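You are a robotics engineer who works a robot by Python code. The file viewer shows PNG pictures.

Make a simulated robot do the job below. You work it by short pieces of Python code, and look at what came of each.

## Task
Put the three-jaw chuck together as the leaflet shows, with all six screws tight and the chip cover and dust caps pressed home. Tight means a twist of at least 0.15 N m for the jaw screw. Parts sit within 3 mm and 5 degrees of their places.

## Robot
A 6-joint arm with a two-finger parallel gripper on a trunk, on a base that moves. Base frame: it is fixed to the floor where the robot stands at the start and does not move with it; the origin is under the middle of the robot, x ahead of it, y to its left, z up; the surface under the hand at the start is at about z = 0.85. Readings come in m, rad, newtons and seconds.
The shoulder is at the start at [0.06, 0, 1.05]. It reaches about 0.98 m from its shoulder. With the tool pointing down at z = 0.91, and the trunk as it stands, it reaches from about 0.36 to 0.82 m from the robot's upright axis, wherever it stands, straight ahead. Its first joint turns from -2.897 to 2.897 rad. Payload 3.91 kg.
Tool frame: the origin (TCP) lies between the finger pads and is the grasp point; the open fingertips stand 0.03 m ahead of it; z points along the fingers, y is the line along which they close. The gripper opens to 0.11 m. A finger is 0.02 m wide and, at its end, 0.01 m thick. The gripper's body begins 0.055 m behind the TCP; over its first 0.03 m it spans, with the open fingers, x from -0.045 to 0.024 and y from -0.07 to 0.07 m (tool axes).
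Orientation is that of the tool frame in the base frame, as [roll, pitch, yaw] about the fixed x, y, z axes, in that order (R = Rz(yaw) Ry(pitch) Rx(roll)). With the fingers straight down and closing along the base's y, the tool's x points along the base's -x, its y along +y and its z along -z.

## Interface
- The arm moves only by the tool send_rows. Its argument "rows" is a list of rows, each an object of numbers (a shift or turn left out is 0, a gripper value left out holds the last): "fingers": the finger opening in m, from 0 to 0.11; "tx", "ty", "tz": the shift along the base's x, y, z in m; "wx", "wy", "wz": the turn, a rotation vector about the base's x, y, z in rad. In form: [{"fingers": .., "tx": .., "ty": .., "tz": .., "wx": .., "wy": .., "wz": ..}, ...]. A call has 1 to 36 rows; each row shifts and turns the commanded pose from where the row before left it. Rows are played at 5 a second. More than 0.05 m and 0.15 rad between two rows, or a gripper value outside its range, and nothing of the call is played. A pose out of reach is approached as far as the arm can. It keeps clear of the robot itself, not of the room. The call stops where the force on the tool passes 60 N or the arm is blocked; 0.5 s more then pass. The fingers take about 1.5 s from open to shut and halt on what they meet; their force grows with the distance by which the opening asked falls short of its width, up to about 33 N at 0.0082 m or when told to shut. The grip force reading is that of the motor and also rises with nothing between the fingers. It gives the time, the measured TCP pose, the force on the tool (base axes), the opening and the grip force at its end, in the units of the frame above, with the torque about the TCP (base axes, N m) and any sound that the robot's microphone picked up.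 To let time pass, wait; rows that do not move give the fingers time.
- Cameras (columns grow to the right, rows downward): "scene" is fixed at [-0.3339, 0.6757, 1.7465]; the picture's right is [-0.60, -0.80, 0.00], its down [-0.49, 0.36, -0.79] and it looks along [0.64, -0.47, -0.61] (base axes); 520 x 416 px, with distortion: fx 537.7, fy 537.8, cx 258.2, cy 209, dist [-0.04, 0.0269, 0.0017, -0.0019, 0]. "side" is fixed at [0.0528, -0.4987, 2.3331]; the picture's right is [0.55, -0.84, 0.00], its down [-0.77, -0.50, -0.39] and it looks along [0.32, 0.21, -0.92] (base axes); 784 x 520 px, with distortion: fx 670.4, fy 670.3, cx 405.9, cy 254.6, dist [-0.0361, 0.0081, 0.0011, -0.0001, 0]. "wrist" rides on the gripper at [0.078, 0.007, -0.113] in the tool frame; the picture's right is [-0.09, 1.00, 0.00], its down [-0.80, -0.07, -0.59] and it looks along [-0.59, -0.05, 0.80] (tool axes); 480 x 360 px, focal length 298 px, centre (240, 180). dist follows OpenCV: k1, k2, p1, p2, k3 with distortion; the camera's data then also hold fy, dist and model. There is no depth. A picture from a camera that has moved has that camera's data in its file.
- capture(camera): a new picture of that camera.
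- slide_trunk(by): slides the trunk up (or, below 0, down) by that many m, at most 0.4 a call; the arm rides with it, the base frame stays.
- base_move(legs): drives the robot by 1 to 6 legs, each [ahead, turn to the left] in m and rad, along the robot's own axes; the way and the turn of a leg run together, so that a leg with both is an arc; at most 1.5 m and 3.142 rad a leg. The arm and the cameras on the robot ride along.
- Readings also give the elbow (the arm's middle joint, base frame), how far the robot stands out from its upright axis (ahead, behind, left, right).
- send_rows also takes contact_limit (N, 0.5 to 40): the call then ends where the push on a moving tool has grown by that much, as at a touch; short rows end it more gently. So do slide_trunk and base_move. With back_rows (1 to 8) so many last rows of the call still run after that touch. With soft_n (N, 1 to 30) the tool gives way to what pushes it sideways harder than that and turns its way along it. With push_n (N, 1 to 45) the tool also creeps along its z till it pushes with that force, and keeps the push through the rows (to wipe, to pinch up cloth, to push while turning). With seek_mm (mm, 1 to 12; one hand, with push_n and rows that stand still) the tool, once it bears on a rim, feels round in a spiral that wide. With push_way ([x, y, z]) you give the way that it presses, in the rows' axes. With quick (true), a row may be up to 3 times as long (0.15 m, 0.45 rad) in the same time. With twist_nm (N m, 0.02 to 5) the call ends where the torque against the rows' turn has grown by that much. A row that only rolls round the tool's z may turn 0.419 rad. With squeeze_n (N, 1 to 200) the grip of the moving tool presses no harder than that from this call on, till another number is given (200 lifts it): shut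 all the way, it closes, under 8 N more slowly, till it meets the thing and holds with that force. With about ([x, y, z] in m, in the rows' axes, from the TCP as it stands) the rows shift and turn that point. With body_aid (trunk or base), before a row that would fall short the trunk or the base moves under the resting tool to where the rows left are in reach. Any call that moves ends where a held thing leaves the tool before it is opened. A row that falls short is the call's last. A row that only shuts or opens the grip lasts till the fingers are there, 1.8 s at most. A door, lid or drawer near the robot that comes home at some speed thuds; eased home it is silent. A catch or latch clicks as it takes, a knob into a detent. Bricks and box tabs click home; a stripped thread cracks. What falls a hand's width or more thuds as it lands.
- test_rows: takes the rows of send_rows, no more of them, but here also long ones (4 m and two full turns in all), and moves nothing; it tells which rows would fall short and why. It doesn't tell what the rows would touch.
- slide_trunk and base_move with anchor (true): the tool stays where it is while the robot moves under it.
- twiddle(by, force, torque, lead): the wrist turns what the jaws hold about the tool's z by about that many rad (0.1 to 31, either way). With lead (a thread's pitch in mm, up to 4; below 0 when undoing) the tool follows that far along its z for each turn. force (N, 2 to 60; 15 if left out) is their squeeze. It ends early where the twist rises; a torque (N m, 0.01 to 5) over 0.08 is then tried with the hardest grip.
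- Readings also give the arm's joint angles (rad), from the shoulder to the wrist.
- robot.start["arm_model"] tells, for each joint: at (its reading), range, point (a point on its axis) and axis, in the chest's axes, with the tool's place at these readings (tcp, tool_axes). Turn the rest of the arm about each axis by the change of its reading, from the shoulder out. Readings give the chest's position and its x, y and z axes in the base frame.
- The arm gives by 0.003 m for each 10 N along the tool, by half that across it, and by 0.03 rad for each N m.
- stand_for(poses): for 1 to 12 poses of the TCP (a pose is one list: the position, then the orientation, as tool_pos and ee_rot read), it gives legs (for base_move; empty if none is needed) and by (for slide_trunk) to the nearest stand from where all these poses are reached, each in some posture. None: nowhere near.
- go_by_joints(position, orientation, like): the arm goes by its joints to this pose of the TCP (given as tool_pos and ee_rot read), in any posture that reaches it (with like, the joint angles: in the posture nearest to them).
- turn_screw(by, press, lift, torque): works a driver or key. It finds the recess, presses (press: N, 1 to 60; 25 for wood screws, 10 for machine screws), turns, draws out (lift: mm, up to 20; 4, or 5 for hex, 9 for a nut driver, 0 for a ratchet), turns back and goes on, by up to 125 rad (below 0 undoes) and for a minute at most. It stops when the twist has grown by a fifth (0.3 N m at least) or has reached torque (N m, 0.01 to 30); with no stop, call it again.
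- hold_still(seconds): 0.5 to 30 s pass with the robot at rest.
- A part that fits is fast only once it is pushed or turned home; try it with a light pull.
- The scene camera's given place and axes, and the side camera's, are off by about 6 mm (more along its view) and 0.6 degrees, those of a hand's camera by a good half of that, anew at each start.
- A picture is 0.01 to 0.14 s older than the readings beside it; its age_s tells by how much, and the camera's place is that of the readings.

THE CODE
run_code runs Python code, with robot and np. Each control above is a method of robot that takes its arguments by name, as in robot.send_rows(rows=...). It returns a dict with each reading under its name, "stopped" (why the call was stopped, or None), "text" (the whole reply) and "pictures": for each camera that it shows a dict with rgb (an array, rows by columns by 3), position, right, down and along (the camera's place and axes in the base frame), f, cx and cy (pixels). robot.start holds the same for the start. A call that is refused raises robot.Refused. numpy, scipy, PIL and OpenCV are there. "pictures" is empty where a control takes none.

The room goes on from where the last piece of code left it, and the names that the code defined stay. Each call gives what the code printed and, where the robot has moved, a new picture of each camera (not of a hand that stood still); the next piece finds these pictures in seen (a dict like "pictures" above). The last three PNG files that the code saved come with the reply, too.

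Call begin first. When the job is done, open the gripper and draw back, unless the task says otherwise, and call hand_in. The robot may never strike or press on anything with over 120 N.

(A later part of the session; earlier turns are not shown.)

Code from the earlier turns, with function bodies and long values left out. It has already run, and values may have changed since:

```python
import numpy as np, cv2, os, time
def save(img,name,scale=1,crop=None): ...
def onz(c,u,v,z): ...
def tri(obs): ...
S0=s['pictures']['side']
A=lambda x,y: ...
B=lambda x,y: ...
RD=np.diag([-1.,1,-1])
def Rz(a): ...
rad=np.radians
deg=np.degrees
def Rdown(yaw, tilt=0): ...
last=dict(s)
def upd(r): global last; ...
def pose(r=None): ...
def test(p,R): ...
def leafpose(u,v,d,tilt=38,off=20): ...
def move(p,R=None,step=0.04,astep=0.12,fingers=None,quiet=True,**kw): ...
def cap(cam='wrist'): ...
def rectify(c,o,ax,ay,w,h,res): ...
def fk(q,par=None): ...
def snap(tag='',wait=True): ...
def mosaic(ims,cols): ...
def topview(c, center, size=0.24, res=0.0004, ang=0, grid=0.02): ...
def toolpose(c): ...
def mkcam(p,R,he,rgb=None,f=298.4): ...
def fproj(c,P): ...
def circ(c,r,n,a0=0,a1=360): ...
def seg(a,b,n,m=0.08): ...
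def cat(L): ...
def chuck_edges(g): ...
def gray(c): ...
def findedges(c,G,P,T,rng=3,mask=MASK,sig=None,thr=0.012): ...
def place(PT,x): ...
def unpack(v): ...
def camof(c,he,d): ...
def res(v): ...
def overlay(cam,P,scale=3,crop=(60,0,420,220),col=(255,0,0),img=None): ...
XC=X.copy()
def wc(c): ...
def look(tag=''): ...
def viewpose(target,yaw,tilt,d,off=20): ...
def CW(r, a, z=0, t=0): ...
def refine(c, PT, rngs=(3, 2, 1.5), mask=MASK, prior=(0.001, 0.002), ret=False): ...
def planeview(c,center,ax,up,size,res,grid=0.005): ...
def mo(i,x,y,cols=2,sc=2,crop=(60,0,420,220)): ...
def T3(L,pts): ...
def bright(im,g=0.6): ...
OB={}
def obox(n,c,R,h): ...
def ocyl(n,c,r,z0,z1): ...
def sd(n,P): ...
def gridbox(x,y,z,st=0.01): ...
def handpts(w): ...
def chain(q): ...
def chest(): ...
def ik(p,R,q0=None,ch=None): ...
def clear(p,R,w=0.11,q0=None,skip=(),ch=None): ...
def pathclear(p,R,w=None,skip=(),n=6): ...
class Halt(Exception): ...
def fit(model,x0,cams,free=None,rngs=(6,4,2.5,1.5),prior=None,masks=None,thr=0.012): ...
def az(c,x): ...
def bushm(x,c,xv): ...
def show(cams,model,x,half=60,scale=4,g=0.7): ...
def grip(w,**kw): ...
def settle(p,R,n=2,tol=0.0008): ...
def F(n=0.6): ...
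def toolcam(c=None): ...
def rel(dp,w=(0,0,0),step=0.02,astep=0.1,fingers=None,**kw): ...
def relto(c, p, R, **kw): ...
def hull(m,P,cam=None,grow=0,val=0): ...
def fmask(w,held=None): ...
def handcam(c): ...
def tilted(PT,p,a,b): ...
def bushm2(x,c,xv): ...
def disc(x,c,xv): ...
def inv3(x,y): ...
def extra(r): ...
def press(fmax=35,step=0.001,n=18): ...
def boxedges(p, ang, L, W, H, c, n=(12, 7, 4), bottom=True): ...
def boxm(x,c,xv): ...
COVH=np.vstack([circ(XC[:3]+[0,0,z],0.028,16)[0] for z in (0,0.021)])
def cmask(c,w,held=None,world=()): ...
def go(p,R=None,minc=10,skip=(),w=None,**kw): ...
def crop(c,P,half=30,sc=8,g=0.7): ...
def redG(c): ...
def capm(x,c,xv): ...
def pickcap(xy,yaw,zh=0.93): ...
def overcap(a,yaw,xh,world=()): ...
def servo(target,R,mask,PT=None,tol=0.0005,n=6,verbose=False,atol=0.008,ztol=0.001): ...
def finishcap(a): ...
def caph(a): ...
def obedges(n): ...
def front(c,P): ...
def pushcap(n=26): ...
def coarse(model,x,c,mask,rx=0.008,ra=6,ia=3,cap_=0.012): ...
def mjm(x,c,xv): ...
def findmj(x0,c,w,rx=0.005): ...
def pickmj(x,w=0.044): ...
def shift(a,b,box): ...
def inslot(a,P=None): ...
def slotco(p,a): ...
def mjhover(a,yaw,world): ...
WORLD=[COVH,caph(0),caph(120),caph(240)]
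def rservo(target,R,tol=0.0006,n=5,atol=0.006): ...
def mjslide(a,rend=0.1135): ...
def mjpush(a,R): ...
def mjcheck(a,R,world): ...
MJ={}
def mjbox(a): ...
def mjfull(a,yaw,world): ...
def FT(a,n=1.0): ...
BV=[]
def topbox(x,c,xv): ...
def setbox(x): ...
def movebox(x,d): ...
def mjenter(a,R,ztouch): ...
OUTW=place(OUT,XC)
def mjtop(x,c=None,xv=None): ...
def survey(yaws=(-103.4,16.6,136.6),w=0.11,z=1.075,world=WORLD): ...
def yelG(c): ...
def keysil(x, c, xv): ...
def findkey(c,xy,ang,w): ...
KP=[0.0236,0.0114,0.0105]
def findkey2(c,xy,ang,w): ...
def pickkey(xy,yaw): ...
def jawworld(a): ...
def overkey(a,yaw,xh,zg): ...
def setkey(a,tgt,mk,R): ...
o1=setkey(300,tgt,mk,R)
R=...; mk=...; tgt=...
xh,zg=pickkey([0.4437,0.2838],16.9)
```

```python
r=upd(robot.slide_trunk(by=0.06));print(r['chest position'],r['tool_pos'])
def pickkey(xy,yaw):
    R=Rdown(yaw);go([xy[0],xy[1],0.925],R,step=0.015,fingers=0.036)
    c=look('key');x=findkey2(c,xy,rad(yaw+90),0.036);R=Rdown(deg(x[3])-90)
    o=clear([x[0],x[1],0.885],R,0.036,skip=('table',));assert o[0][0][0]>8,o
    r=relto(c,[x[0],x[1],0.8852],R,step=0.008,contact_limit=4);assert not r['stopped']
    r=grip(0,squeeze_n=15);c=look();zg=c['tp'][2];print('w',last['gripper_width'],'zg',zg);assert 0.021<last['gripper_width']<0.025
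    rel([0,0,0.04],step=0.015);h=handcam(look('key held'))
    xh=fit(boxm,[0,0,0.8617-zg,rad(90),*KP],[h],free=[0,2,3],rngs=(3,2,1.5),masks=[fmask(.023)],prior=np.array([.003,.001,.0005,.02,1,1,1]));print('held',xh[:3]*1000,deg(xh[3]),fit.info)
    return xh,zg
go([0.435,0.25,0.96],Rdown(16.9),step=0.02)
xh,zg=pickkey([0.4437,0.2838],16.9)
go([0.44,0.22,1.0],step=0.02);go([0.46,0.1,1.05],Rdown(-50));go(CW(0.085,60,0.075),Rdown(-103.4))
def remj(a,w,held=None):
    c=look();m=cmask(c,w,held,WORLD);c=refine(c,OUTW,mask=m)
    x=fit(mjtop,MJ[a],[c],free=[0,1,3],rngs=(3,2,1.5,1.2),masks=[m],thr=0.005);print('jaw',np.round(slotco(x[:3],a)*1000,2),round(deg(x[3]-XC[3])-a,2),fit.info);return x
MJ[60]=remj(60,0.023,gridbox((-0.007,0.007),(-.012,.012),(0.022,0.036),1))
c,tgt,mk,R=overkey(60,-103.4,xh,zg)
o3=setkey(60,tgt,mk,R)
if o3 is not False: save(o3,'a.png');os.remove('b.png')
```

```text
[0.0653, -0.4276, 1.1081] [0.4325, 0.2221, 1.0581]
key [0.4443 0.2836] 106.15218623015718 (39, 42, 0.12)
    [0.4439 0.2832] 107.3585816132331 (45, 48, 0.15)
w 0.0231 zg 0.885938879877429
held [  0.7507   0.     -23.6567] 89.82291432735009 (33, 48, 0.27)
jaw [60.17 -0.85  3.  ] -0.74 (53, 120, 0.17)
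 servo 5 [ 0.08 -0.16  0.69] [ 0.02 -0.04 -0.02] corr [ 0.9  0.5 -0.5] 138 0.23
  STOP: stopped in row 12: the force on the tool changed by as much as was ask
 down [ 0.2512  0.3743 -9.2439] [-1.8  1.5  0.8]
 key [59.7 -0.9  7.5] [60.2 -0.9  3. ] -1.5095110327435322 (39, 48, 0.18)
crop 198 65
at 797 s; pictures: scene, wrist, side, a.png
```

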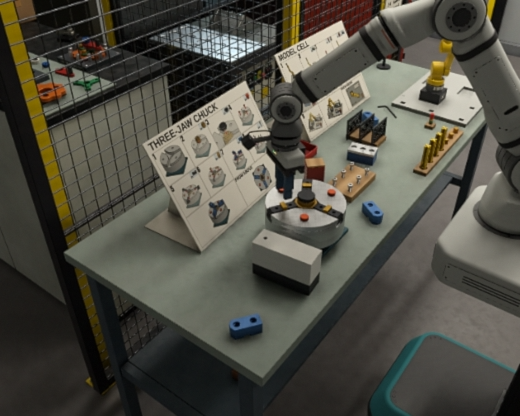

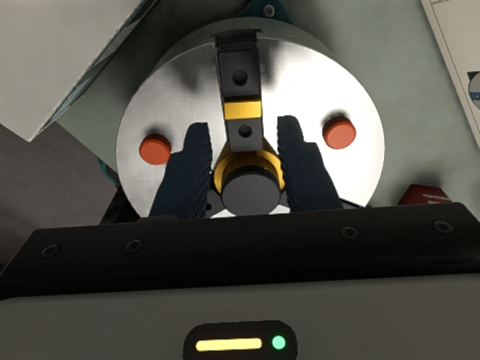

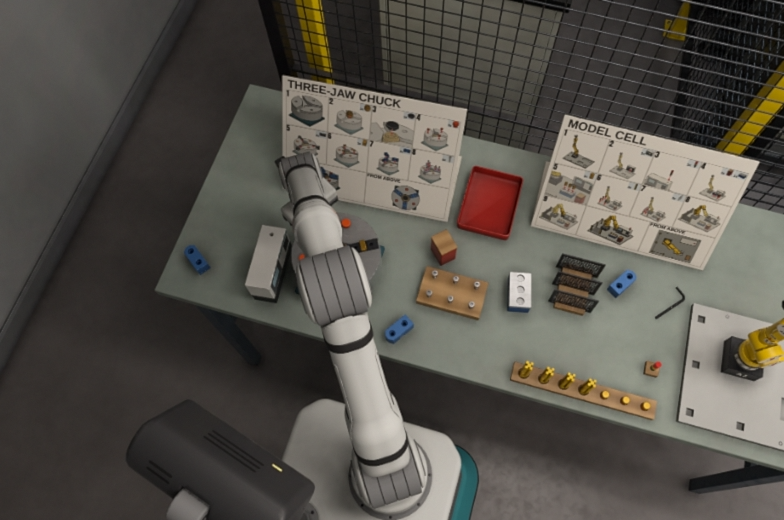

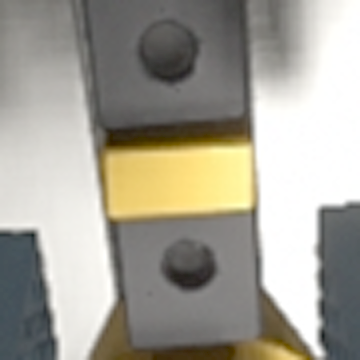

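```python
def keyh(a): return gridbox((0.054,0.069),(-.013,.013),(0.003,0.009),1)@Rz(XC[3]+rad(a)).T+XC[:3]
WORLD=[COVH,caph(0),caph(120),caph(240),keyh(60),keyh(180),keyh(300)]
def dragjaw(a,yaw,dr,dt=0):
    R=Rdown(yaw);er,et=inslot(a);go(CW(0.084,a,0.055),R,fingers=0.001);grip(0.001)
    go(CW(0.084,a,0.039),R,step=0.008,minc=3);c=look()
    r=rel([0,0,-0.01],step=0.001,contact_limit=3);rel([0,0,-0.0015]);FT(a,0.5);c0=refine(look(),OUTW,mask=fmask(0.001))
    for i in range(6):
        rel(er*0.001+et*dt/dr*0.001*0.5);c=refine(look(),OUTW,mask=fmask(0.001));d=slotco(c['tp'],a)-slotco(c0['tp'],a);print('  ',np.round(d*1000,1),np.round(np.array(last['contact_force'])@er,1))
        if d[0]>dr-0.0005: break
    rel([0,0,0.006],step=0.002);rel([0,0,0.035],fingers=0.06);grip(0.06);go(CW(0.07,a,0.08),R)
    MJ[a][:3]+=er*dr*0.5;MJ[a]=remj(a,0.06)
dragjaw(60,-103.4,0.002,0.0008)
```

```text
STOP: stopped in row 10: the force on the tool changed by as much as was ask
  pos [85.   0.1 32.5] F [ 0.3 -0.2  2.6] T [ 0.    0.   -0.02]
   [ 0. -0. -0.] -0.5
   [0.5 0.1 0. ] -3.2
   [ 0.9  0.2 -0. ] -1.4
   [2.1 0.1 0.1] -3.5
jaw [61.47 -0.76  3.  ] -0.29 (73, 120, 0.19)
at 811 s; pictures: scene, wrist, side
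```

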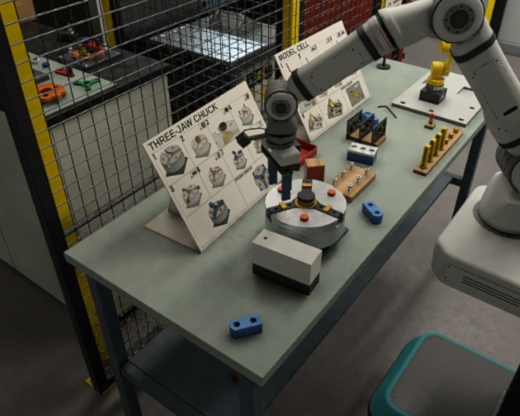

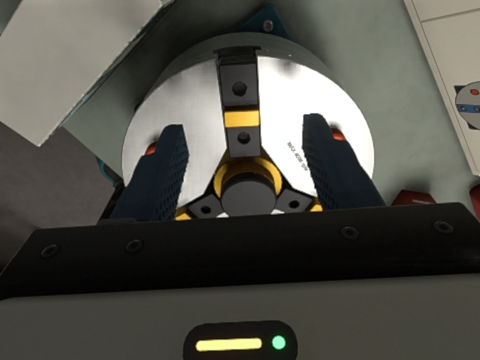

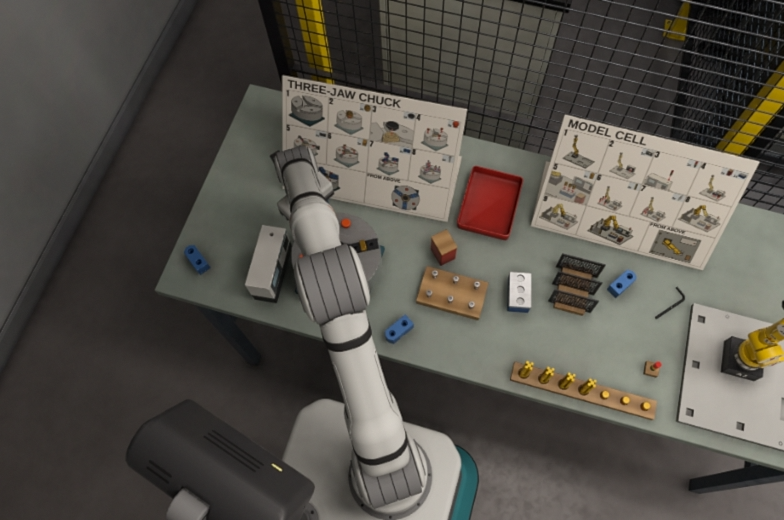

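```python
j2a=onz(S0,*A(938,1053),0.88);j2b=onz(S0,*A(889,1092),0.88);j2=(j2a+j2b)/2;a2=deg(np.arctan2(*(j2b-j2a)[1::-1]));print(j2,a2)
go([0.45,-0.1,1.07],Rdown(-20));go([0.42,-0.24,1.04],Rdown(70))
JV=[]
for yaw,tilt,d in [(a2+360 if a2<-120 else a2,0,0.2),(a2+360-90 if a2<-120 else a2-90,20,0.2)]:
    p,R=viewpose(j2,yaw,tilt,d);print(yaw,clear(p,R,0.06))
    go([p[0],p[1],1.03],R,astep=0.1);go(p,R,step=0.02);JV.append(look('jaw2'));go([p[0],p[1],1.03],R)
save(np.hstack([crop(c,j2,75,4) for c in JV]),'a.png')
```

```text
[ 0.406  -0.2462  0.88  ] 162.88420592534897
162.88420592534897 ([(39, 'jaw2', 'finger'), (50, 'chuck', 'finger'), (57, 'chuck', 'hand')], array([-0.26,  0.27,  0.  ,  2.46,  0.  ,  0.41, -2.29]), 0.0, 0.11)
72.88420592534897 ([(36, 'jaw2', 'finger'), (47, 'screws', 'finger'), (70, 'table', 'finger')], array([ 0.  ,  0.24,  0.  ,  2.61,  1.27,  0.3 , -2.22]), 0.0, -0.05)
Traceback (most recent call last):
  File "code82", line 7, in <module>
    go([p[0],p[1],1.03],R,astep=0.1);go(p,R,step=0.02);JV.append(look('jaw2'));go([p[0],p[1],1.03],R)
    ~~^^^^^^^^^^^^^^^^^^^^^^^^^^^^^^
  File "code45", line 6, in go
    if (worst[0]<minc and worst[0]<now) or e>0.002 or l<0.015: raise Halt(f'not clear {worst} {e} {l} to {p}')
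                                                               ^^^^^^^^^^^^^^^^^^^^^^^^^^^^^^^^^^^^^^^^^^^^^^^
Halt: not clear (75, 'chuck', 'finger') 0 0.01 to [np.float64(0.4049112058962716), np.float64(-0.26617874690475707), 1.03]
at 824 s; pictures: scene, wrist, side
```

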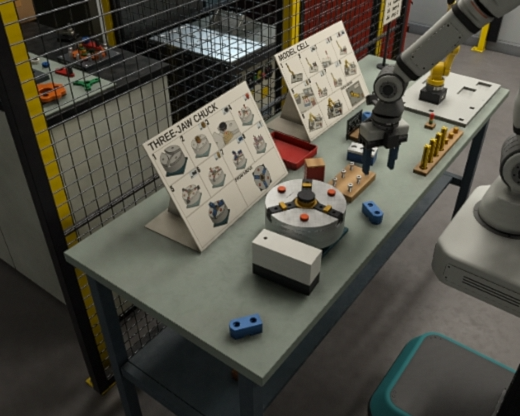

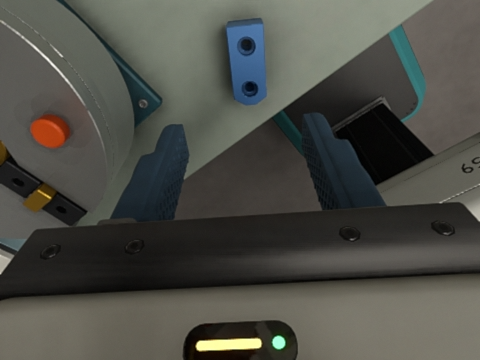

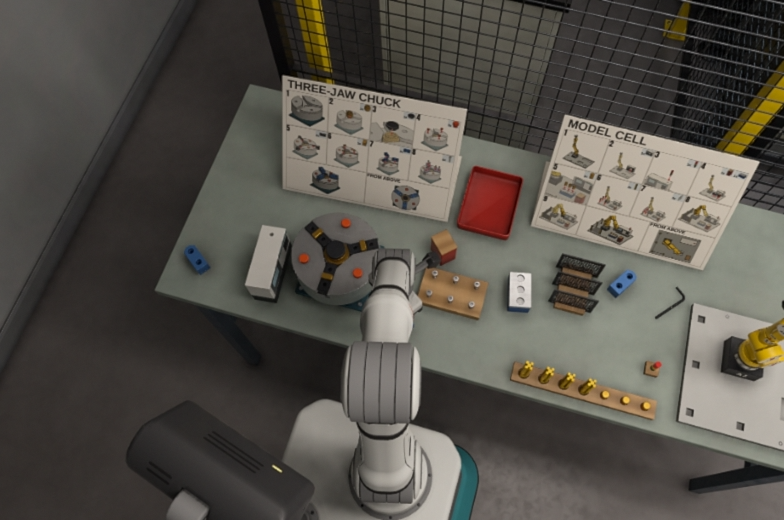

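```python
p=j2+Rz(rad(73))@[-0.012,0,0];go([p[0],p[1],1.03],Rdown(73));go([p[0],p[1],0.95],Rdown(73),step=0.02);JV.append(look('jaw2'));go([p[0],p[1],1.03])
ha,e=tri([(JV[0],246,77),(JV[0],246,77.01)]) if False else (None,None)
save(np.vstack([np.hstack([crop(c,j2,75,4) for c in JV]),np.hstack([topview(c,[j2[0],j2[1],0.88],(0.06,0.09),0.0002,a2,0.005) for c in JV]+[np.zeros((449,600,3),np.uint8)[:topview(JV[0],j2,(0.06,0.09),0.0002).shape[0]]]) if False else np.hstack([cv2.resize(topview(c,[j2[0],j2[1],0.88],(0.09,0.06),0.00015,a2-90,0.005),(600,400)) for c in JV])]),'a.png')
```

```text
crop 173 18
crop 169 47
at 830 s; pictures: scene, wrist, side, a.png
```

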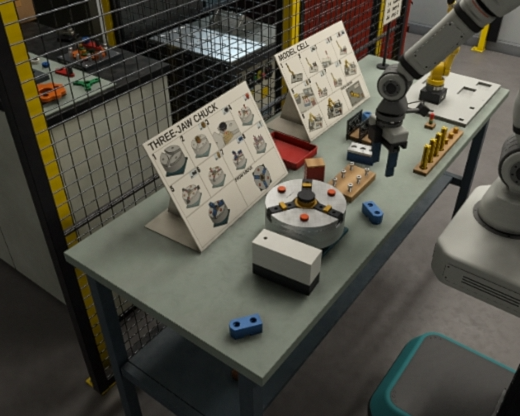

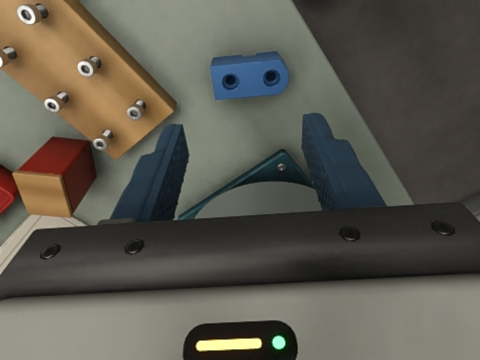

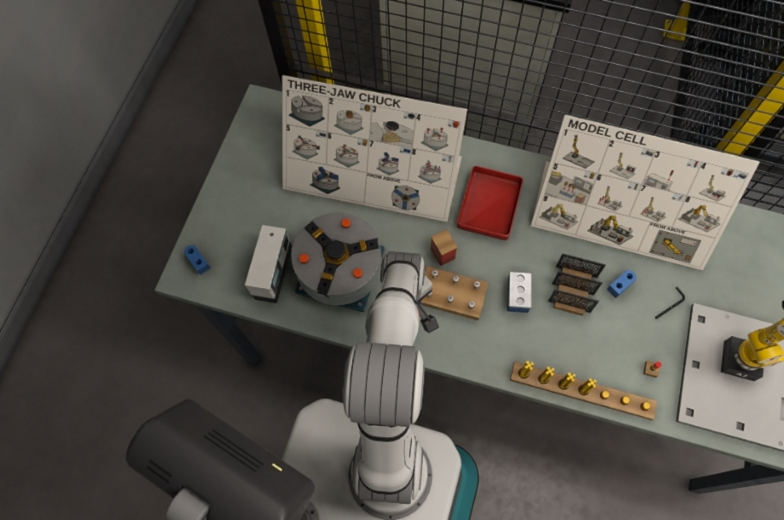

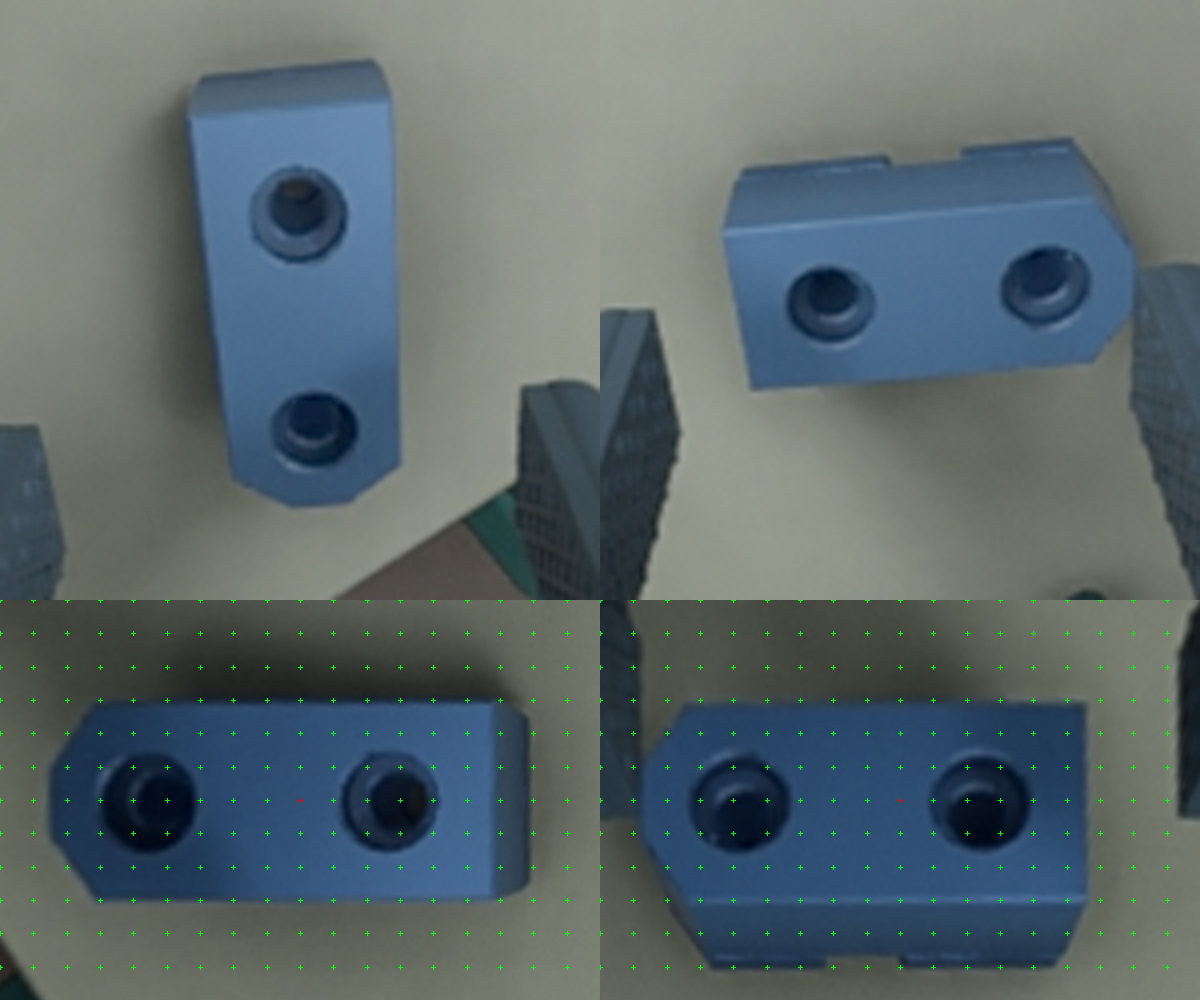

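```python
def tjm(x,c=None,xv=None):
    L,W,rc=x[4:7];ch=0.007;l=[]
    for sg in (1,-1):
        l+=[circ([sg*0.018,0,0],rc,24),seg([-L/2,sg*W/2,0],[L/2-ch,sg*W/2,0],20,.05),seg([L/2-ch,sg*W/2,0],[L/2,sg*0.005,0],5,.15)]
    l+=[seg([-L/2,-W/2,0],[-L/2,W/2,0],12,.1),seg([L/2,-.005,0],[L/2,.005,0],4,.15)]
    P,T=cat(l);M=Rz(x[3]);return P@M.T+x[:3],T@M.T
xt=fit(tjm,[*(j2+Rz(rad(a2))@[0.0052,0,0])[:2],0.8815,rad(a2),0.066,0.029,0.0073],JV,rngs=(2.5,2,1.5),masks=[fmask(.06)]*2,thr=0.006);print(xt*1000,deg(xt[3]),fit.info)
TJP=xt[4:].copy();ZTJ=xt[2]
def picktj(x,flip=False):
    w=0.048;yo=180 if flip else 0
    def yawof(x): 
        y=deg(x[3])+yo;return (y+120)%360-120
    R=Rdown(yawof(x));go([x[0],x[1],max(pose()[0][2],0.97)],R,fingers=w);grip(w);go([x[0],x[1],0.94],R,step=0.02,minc=5)
    c=look('tj');x=coarse(tjm,x,c,fmask(w),0.006,cap_=0.02);x=fit(tjm,x,[c],free=[0,1,3],rngs=(2,1.5,1.2),masks=[fmask(w)],thr=0.006);print('tj',x[:2],deg(x[3]),fit.info);assert fit.info[2]<0.45
    R=Rdown(yawof(x));o=clear([x[0],x[1],0.891],R,w,skip=('table','jaw2'));assert o[0][0][0]>4,o
    r=relto(c,[x[0],x[1],0.891],R,step=0.008,contact_limit=4);assert not r['stopped']
    grip(0,squeeze_n=200);c=look();zg=c['tp'][2];print('w',last['gripper_width'],'zg',zg);assert 0.026<last['gripper_width']<0.033
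    rel([0,0,0.05],step=0.012);print(F());h=handcam(look('tj held'))
    xh=fit(tjm,[0,0,ZTJ-zg,rad(yo),*TJP],[h],free=[0,1,2,3],rngs=(3,2,1.5),masks=[fmask(.029)],thr=0.006,prior=np.array([.003,.001,.0003,.01,1,1,1]));print('held',xh[:3]*1000,deg(xh[3]),fit.info)
    save(show([h],tjm,xh,75,3),'a.png');return xh,zg
del OB['jaw2']
go([0.405,-0.246,1.02],Rdown(163))
xh,zg=picktj(xt)
```

```text
[ 401.1071 -244.9066  879.1183 2844.2678   66.6355   30.0414    7.1263] 162.964540600349 (214, 228, 0.24)
tj [ 0.3994 -0.2444] 162.8684864047101 (97, 114, 0.16)
w 0.0299 zg 0.8894214781610353
(array([-0.1, -0.7, -0.9]), array([ 0.02,  0.03, -0.01]))
held [ 0.8316 -0.2142 -9.1056] -0.2499315604034117 (76, 114, 0.23)
at 843 s; pictures: scene, wrist, side, a.png
```

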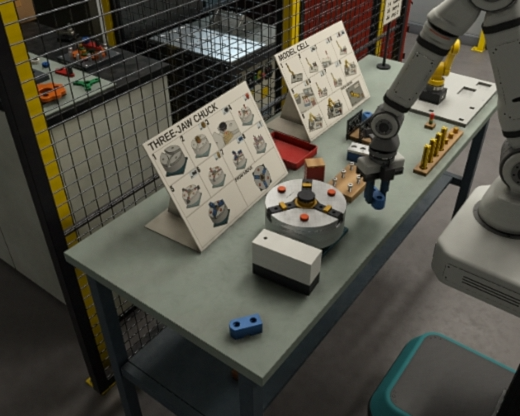

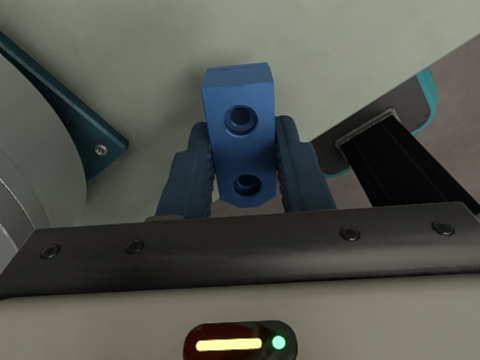

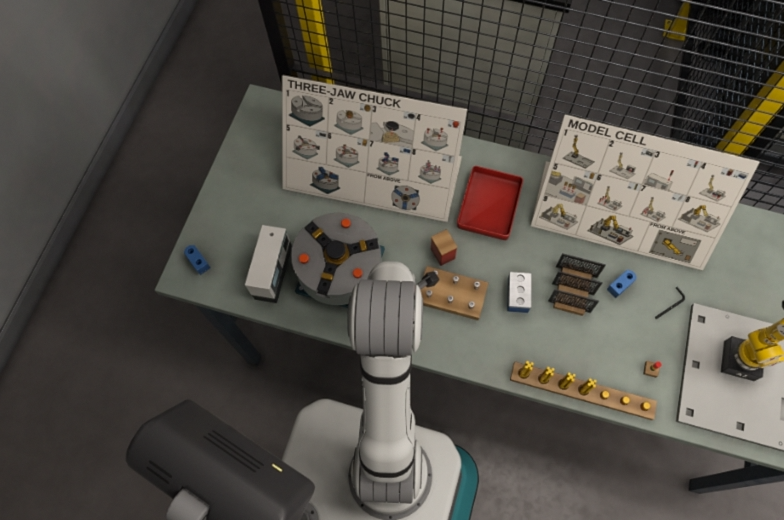

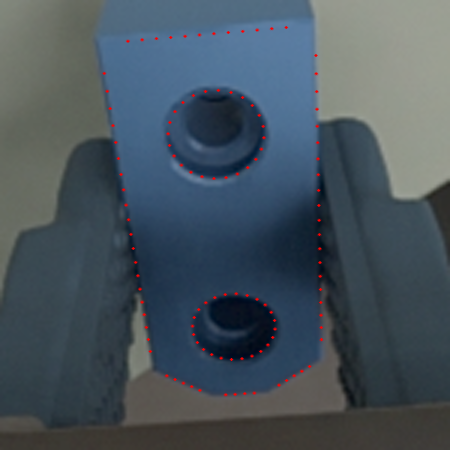

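```python
TJH=gridbox((-0.035,0.035),(-.016,.016),(0.009,0.041),1)
TJ={}
def tjh(a): return gridbox((0.027,0.097),(-.016,.016),(0.0,0.034),1)@Rz(XC[3]+rad(a)).T+XC[:3]
def overtj(a,yaw,xh,zg,side=1):
    R=Rdown(yaw);go([*pose()[0][:2],1.08],step=0.03);go(CW(0.045,a,0.10,side*0.065),R,astep=0.12)
    c=look();W_=WORLD+[tjh(b) for b in TJ];m=cmask(c,0.03,TJH,W_);c=refine(c,OUTW,mask=m);print('loc',np.round(c['d']*1000,1),c['n'])
    x=fit(mjtop,MJ[a],[c],free=[0,1,3],rngs=(2.5,2,1.5,1.2),masks=[m],thr=0.005);i1=fit.info
    k=fit(boxm,[*MJ[a][:2],XC[2]+0.0075,MJ[a][3]+np.pi/2,0.0236,0.0114,0.004],[c],free=[0,1,3],rngs=(2.5,2,1.5),masks=[fmask(.03,TJH)])
    print('mj old',np.round(slotco(MJ[a][:3],a)*1000,1),'new',np.round(slotco(x[:3],a)*1000,1),round(deg(x[3]-XC[3])-a,2),i1,'key',np.round(slotco(k[:3],a)*1000,1),fit.info)
    save(overlay(c,np.vstack([mjtop(x)[0],boxm(k,c,k)[0],OUTW[0]]),2,(40,0,440,220)),'b.png')
    mj=(x+MJ[a])/2;er,et=inslot(a);p=mj[:3]+er*np.clip((k[:3]-mj[:3])@er,-.001,.001)*0.5
    R=Rdown(yaw+deg(mj[3]-XC[3])-a);tgt=np.array([p[0],p[1],XC[2]+0.003+(zg-0.85)+0.008])-R@RD@[xh[0],xh[1],0]
    go(tgt+[0,0,0.035],R,step=0.02);go(tgt,R,step=0.012,minc=5);c=look();mk=cmask(c,0.03,TJH,W_)
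    c=servo(tgt,R,mk,OUTW,tol=0.0004,atol=0.005);return c,tgt,mk,R,mj
def settj(a,tgt,mk,R,mj):
    r=rel([0,0,-0.013],step=0.001,contact_limit=5);f=F();c=refine(look(),OUTW,mask=mk);d=(c['tp']-tgt)*1000;print(' down',d,f[0])
    if d[2]>-6.5: return False
    grip(0.046);rel([0,0,0.045],step=0.01);c=look();W_=WORLD+[tjh(b) for b in TJ]+[tjh(a)];c=refine(c,OUTW,mask=cmask(c,0.046,None,W_))
    x=fit(tjm,[*mj[:2],XC[2]+0.033,mj[3]+np.pi,*TJP],[c],free=[0,1,3],rngs=(3,2,1.5,1.2),masks=[fmask(.046)],thr=0.006);TJ[a]=x;MJ[a]=mj
    print(' top jaw',np.round(slotco(x[:3],a)*1000,1),round(deg(x[3]-XC[3])-a-180,2),'master',np.round(slotco(mj[:3],a)*1000,1),round(deg(mj[3]-XC[3])-a,2),fit.info)
    save(show([c],tjm,x,70,4),'a.png');obox(f'tj{a}',CW(0.062,a,0.018),Rz(x[3]),[0.034,0.015,0.015]);return True
c,tgt,mk,R,mj=overtj(300,136.6,xh,zg)
print(settj(300,tgt,mk,R,mj))
```

```text
loc [-0.8 -0.6  0.1  0.1  0.   0.1] 71
mj old [62.1 -0.2  3. ] new [62.5 -1.2  3. ] -0.35 (79, 120, 0.15) key [61.7 -1.   7.5] (50, 54, 0.37)
 servo 6 [ 0.35 -0.16 -0.19] [-0.01  0.01  0.04] corr [-0.6 -0.5  1.1] 90 0.11
  STOP: stopped in row 13: the force on the tool changed by as much as was ask
 down [ -0.5925   0.3104 -10.0707] [-0.5  0.2  0.4]
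 top jaw [62.9 -0.7 33. ] -0.06 master [62.3 -0.7  3. ] -0.07 (101, 114, 0.21)
True
at 862 s; pictures: scene, wrist, side, b.png, a.png
```

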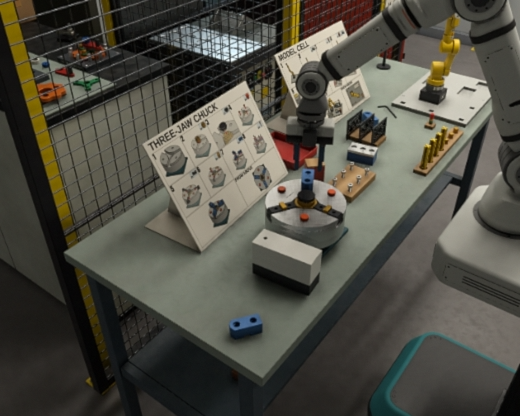

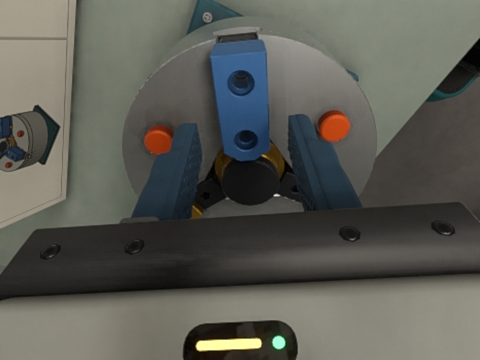

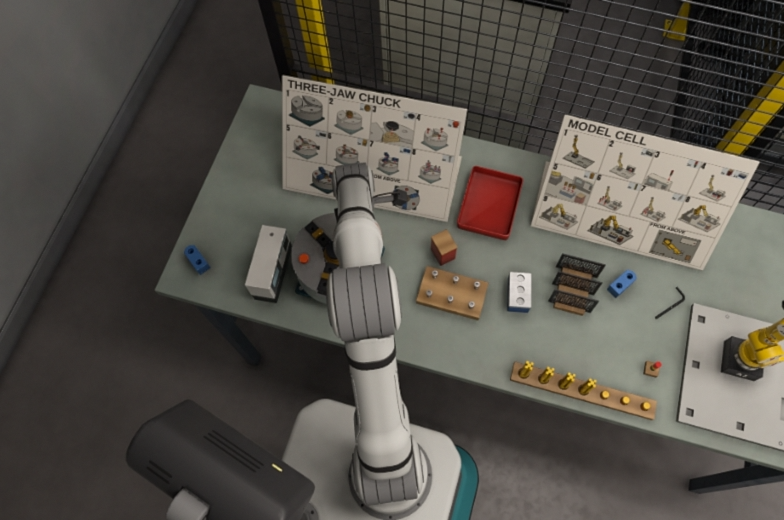

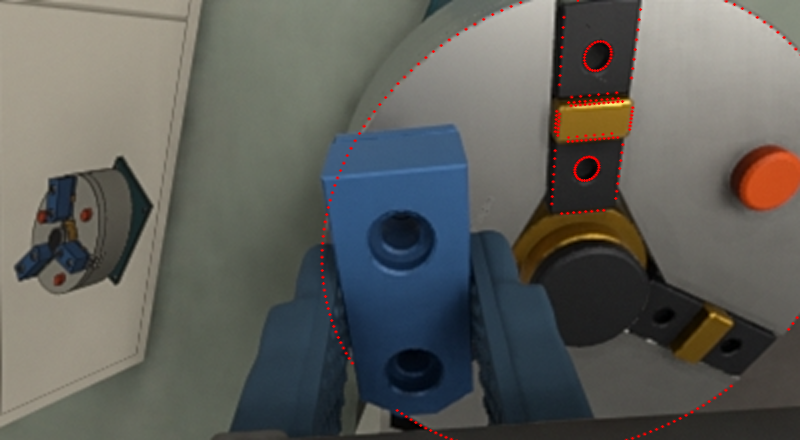

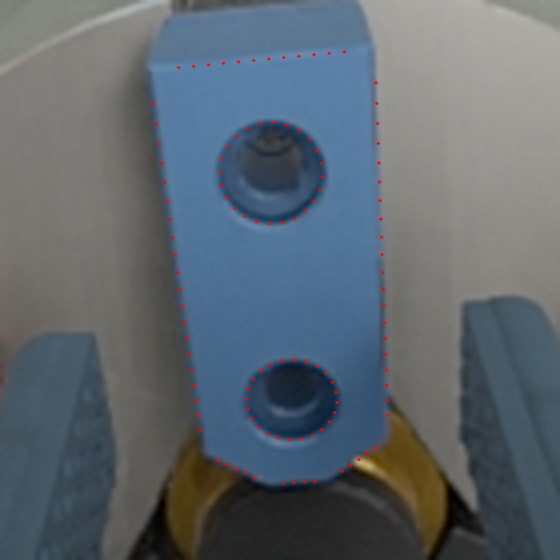

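```python
j1a=onz(BV[0],*mo(0,479,381),0.8795);j1b=onz(BV[0],*mo(0,443,415),0.8795);j1=(j1a+j1b)/2;a1=np.arctan2(*(j1b-j1a)[1::-1]);print(j1,deg(a1))
ZTJ=0.8795
go([0.46,-0.05,1.09],Rdown(100));go([0.33,0.15,1.06],Rdown(70));go([j1[0],j1[1],1.0],Rdown(deg(a1)))
xh,zg=picktj(np.array([j1[0],j1[1],ZTJ,a1,*TJP]))
go([0.3,0.24,1.05],step=0.03);go([0.42,0.08,1.08],Rdown(-20))
c,tgt,mk,R,mj=overtj(60,-103.4,xh,zg,side=-1)
print(settj(60,tgt,mk,R,mj))
```

```text
[0.2848 0.2552 0.8795] 72.04616821159283
tj [0.2877 0.2551] 71.21185559423036 (101, 114, 0.14)
w 0.0298 zg 0.8912512002325076
(array([ 0. ,  0.2, -1.3]), array([ 0.01, -0.03, -0.03]))
held [  0.2756  -0.2723 -12.0566] -0.2723957589383629 (88, 114, 0.23)
loc [ 0.5 -0.1  0.  -0.4  0.5  0.1] 65
mj old [61.5 -0.8  3. ] new [62.3 -0.5  3. ] 0.2 (60, 120, 0.19) key [62.   0.3  7.5] (51, 54, 0.3)
 servo 6 [-0.28  0.91  0.56] [ 0.03  0.08 -0.26] corr [0.6 0.5 0.5] 95 0.13
  STOP: stopped in row 11: the force on the tool changed by as much as was ask
 down [ 0.6054 -0.2051 -7.9619] [-0.4 -0.5 -0.9]
 top jaw [61.7 -1.5 33. ] -0.05 master [61.9 -0.6  3. ] -0.05 (95, 114, 0.16)
True
at 900 s; pictures: scene, wrist, side, b.png, a.png
```

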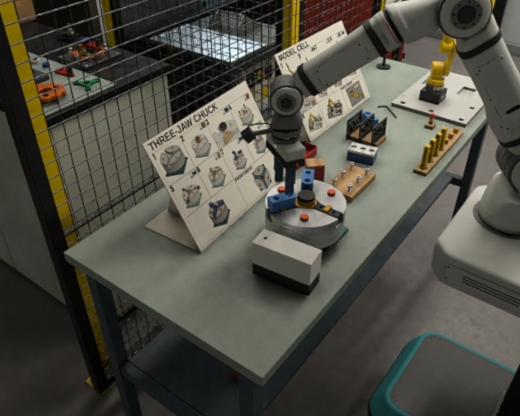

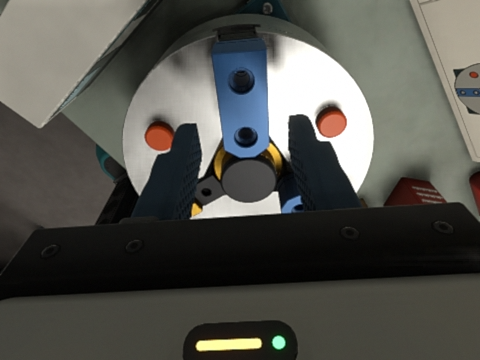

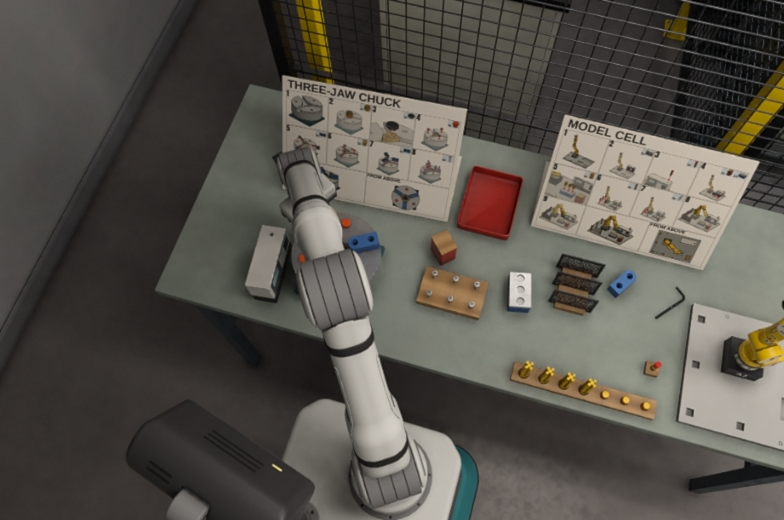

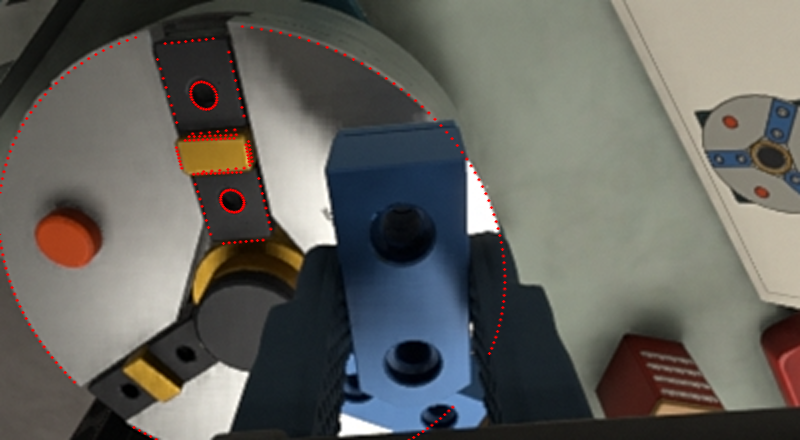

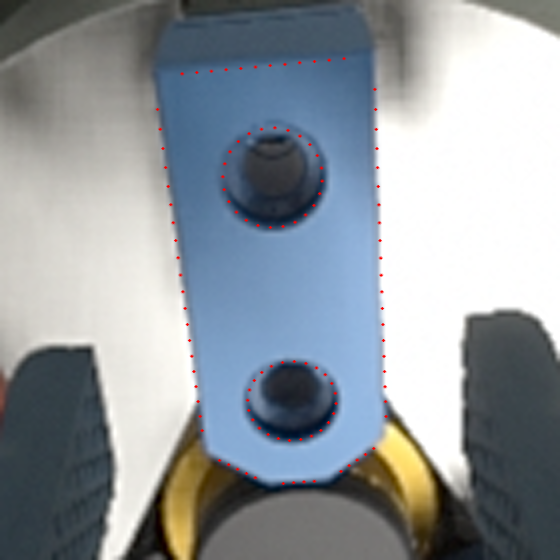

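```python
j3a=onz(S0,*B(637,742),0.8795);j3b=onz(S0,*B(679,705),0.8795);j3=(j3a+j3b)/2;a3=np.arctan2(*(j3b-j3a)[1::-1]);print(j3,deg(a3))
go([0.48,-0.05,1.1],Rdown(-40));go([0.62,-0.4,1.06],Rdown(-15));
for z in (0.891,0.94,0.97):print(clear([j3[0]-0.004,j3[1],z],Rdown(deg(a3)),0.048))
go([0.76,-0.615,1.01],Rdown(deg(a3)))
c=look('jaw3');save(overlay(c,front(c,np.vstack([obedges(n) for n in ('leaf2','fences')])),2,(0,0,480,240)),'a.png')
x=coarse(tjm,[j3[0]-0.003,j3[1],ZTJ,a3,*TJP],c,fmask(0.046),0.009,cap_=0.02);x3t=fit(tjm,x,[c],free=[0,1,3],rngs=(2,1.5,1.2),masks=[fmask(.046)],thr=0.006);print(x3t[:2],deg(x3t[3]),fit.info)
```

```text
[ 0.7886 -0.6232  0.8795] -16.931653780665478
([(10, 'table', 'finger'), (14, 'fences', 'finger'), (16, 'fences', 'hand')], array([ 0.6 ,  1.06,  0.  ,  1.1 ,  0.  ,  0.98, -0.02]), 0.0, 1.0)
([(17, 'fences', 'finger'), (58, 'fencebase', 'finger'), (59, 'table', 'finger')], array([ 0.6 ,  0.99,  0.  ,  1.1 ,  0.  ,  1.05, -0.02]), 0.0, 0.96)
([(24, 'fences', 'finger'), (83, 'fencebase', 'finger'), (89, 'table', 'finger')], array([ 0.6 ,  0.96,  0.  ,  1.09,  0.  ,  1.1 , -0.02]), 0.0, 0.91)
[ 0.7834 -0.6242] -17.587436568439426 (107, 114, 0.24)
at 909 s; pictures: scene, wrist, side, a.png
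```

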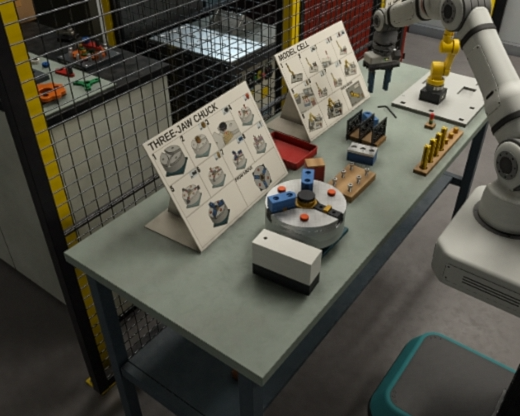

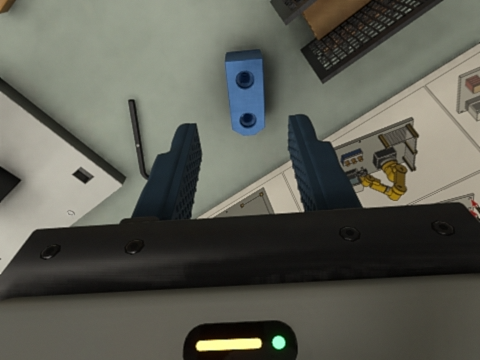

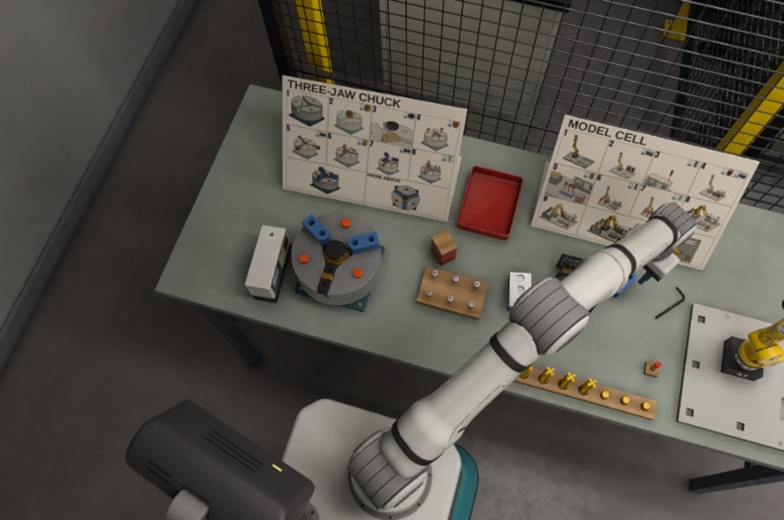

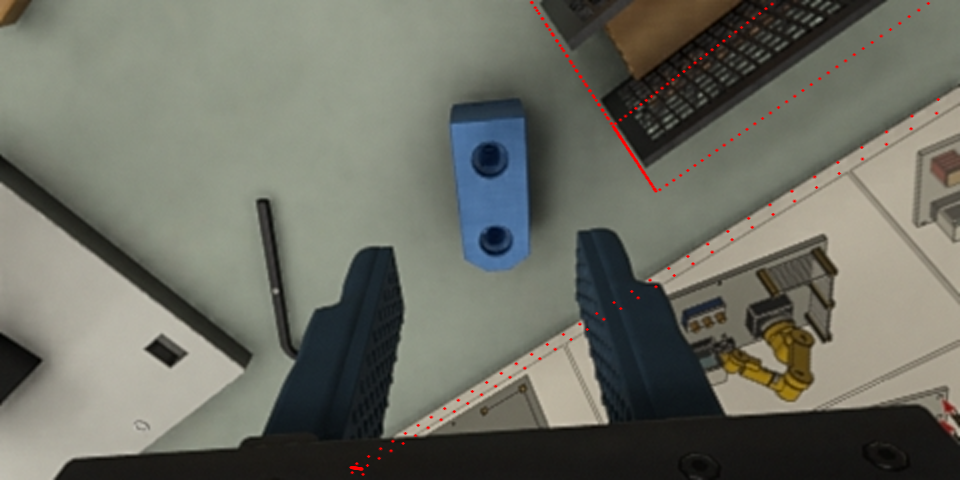

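```python
go([x3t[0],x3t[1],0.985],Rdown(deg(x3t[3])),step=0.02)
xh,zg=picktj(x3t)
go([0.77,-0.62,1.02],step=0.02);go([0.6,-0.4,1.08],Rdown(0),step=0.03)
c,tgt,mk,R,mj=overtj(180,16.6,xh,zg,side=1)
print(settj(180,tgt,mk,R,mj))
```

```text
tj [ 0.7835 -0.6253] -17.129744534305054 (97, 114, 0.2)
w 0.0299 zg 0.8909908870528978
(array([ 0. , -0.2, -0.8]), array([0.01, 0.  , 0.  ]))
held [ -1.3541  -0.2794 -10.5385] -0.22353355336741595 (87, 114, 0.19)
loc [ 0.2 -0.3  1.1  1.1 -0.6 -0.1] 64
mj old [61.3  0.6  3. ] new [61.7  1.   3. ] 0.41 (72, 120, 0.17) key [60.7  0.6  7.5] (43, 54, 0.2)
 servo 1 [-0.14 -0.12  0.38] [ 0.24  0.16 -0.1 ] corr [-0.4 -0.4 -0.3] 86 0.12
  STOP: stopped in row 13: the force on the tool changed by as much as was ask
 down [ 0.3765  0.3073 -9.9697] [0.2 0.4 0. ]
 top jaw [61.4  0.7 33. ] -0.22 master [61.5  0.8  3. ] 0.0 (108, 114, 0.27)
True
at 938 s; pictures: scene, wrist, side, b.png, a.png
```

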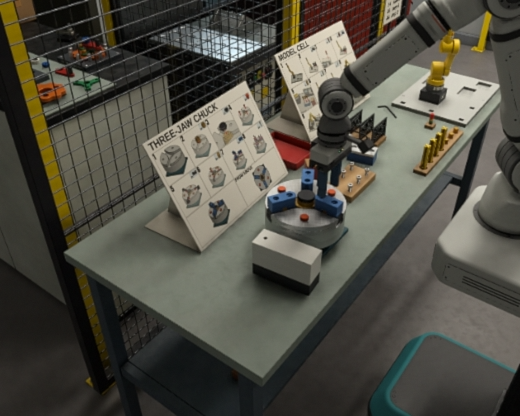

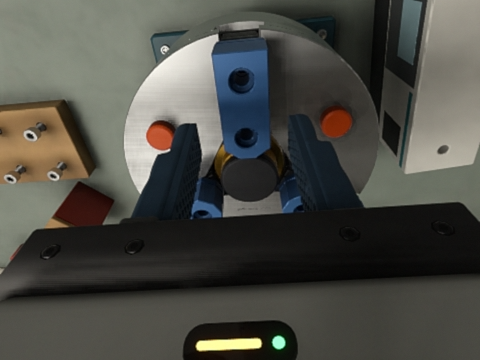

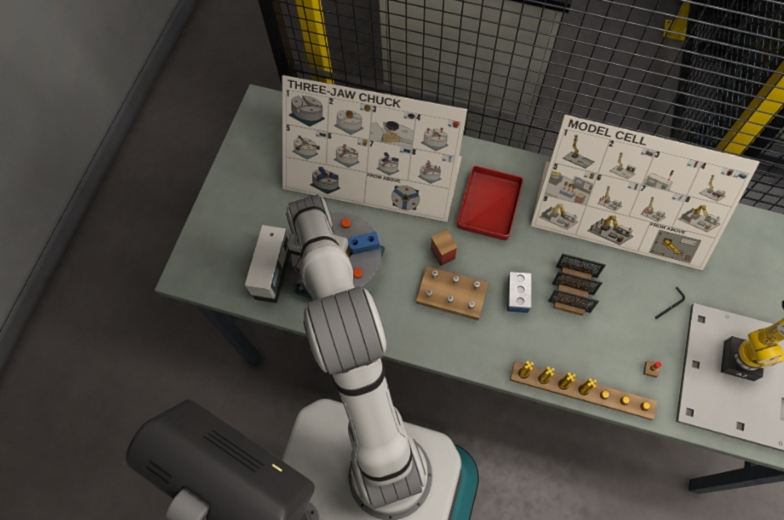

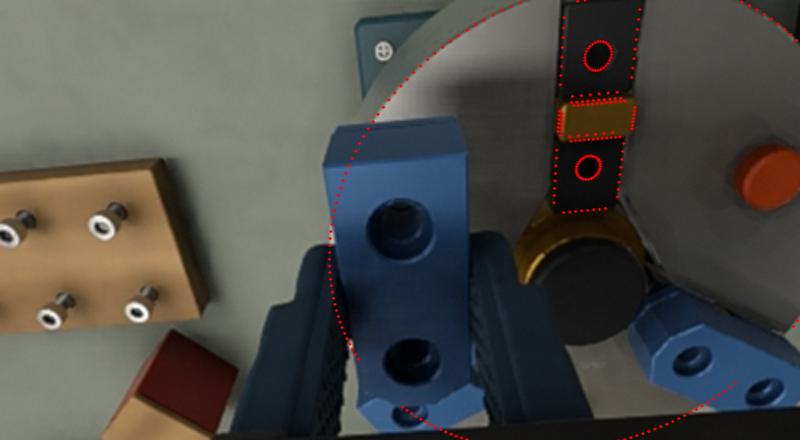

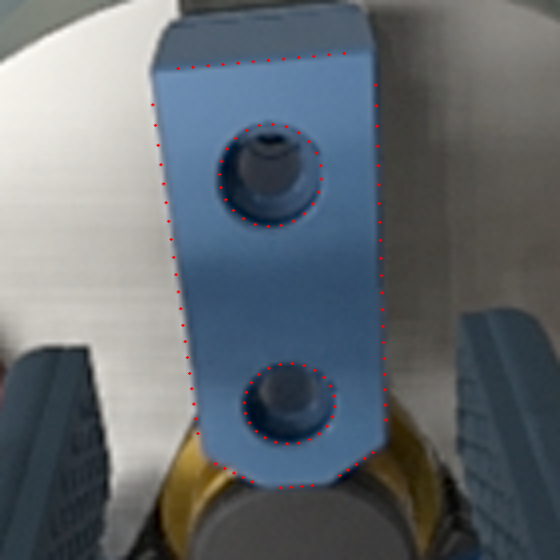

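```python
W2=[COVH,caph(0),caph(120),caph(240),tjh(60),tjh(180),tjh(300)]
def holepos(a,sg): # sg=+1 outer, -1 inner
    return TJ[a][:3]-Rz(TJ[a][3])@[sg*0.018,0,0]
go([*pose()[0][:2],1.07],fingers=0.07)
HV={};outs=[]
for a in (180,60,300):
    for sg in (1,-1):
        p,R=viewpose(holepos(a,sg),40,-16,0.185,off=16);go([p[0],p[1],p[2]],R,astep=0.08,step=0.02);c=look('hole');HV[a,sg]=c
        x=fit(tjm,TJ[a],[c],free=[0,1],rngs=(3,2,1.5),masks=[fmask(.07)],thr=0.006);h=x[:3]-Rz(x[3])@[sg*0.018,0,0]
        er,et=inslot(a);im=planeview(c,h,et,-er,(0.02,0.02),0.00008,0);im=bright(im,0.45);cv2.drawMarker(im,(125,125),(255,0,0),cv2.MARKER_CROSS,12);outs.append(im)
        print(a,sg,np.round((slotco(c['position'],a)-slotco(h,a))*1000,1))
save(np.hstack(outs),'a.png')
```

```text
180 1 [  1.2   0.7 183.9]
180 -1 [  0.5   2.  186.2]
60 1 [ -1.9  -0.6 184.2]
60 -1 [ -0.8  -0.5 185.2]
300 1 [ -1.3  -1.2 187.4]
300 -1 [ -0.1  -0.6 183.7]
at 949 s; pictures: scene, wrist, side, a.png
```

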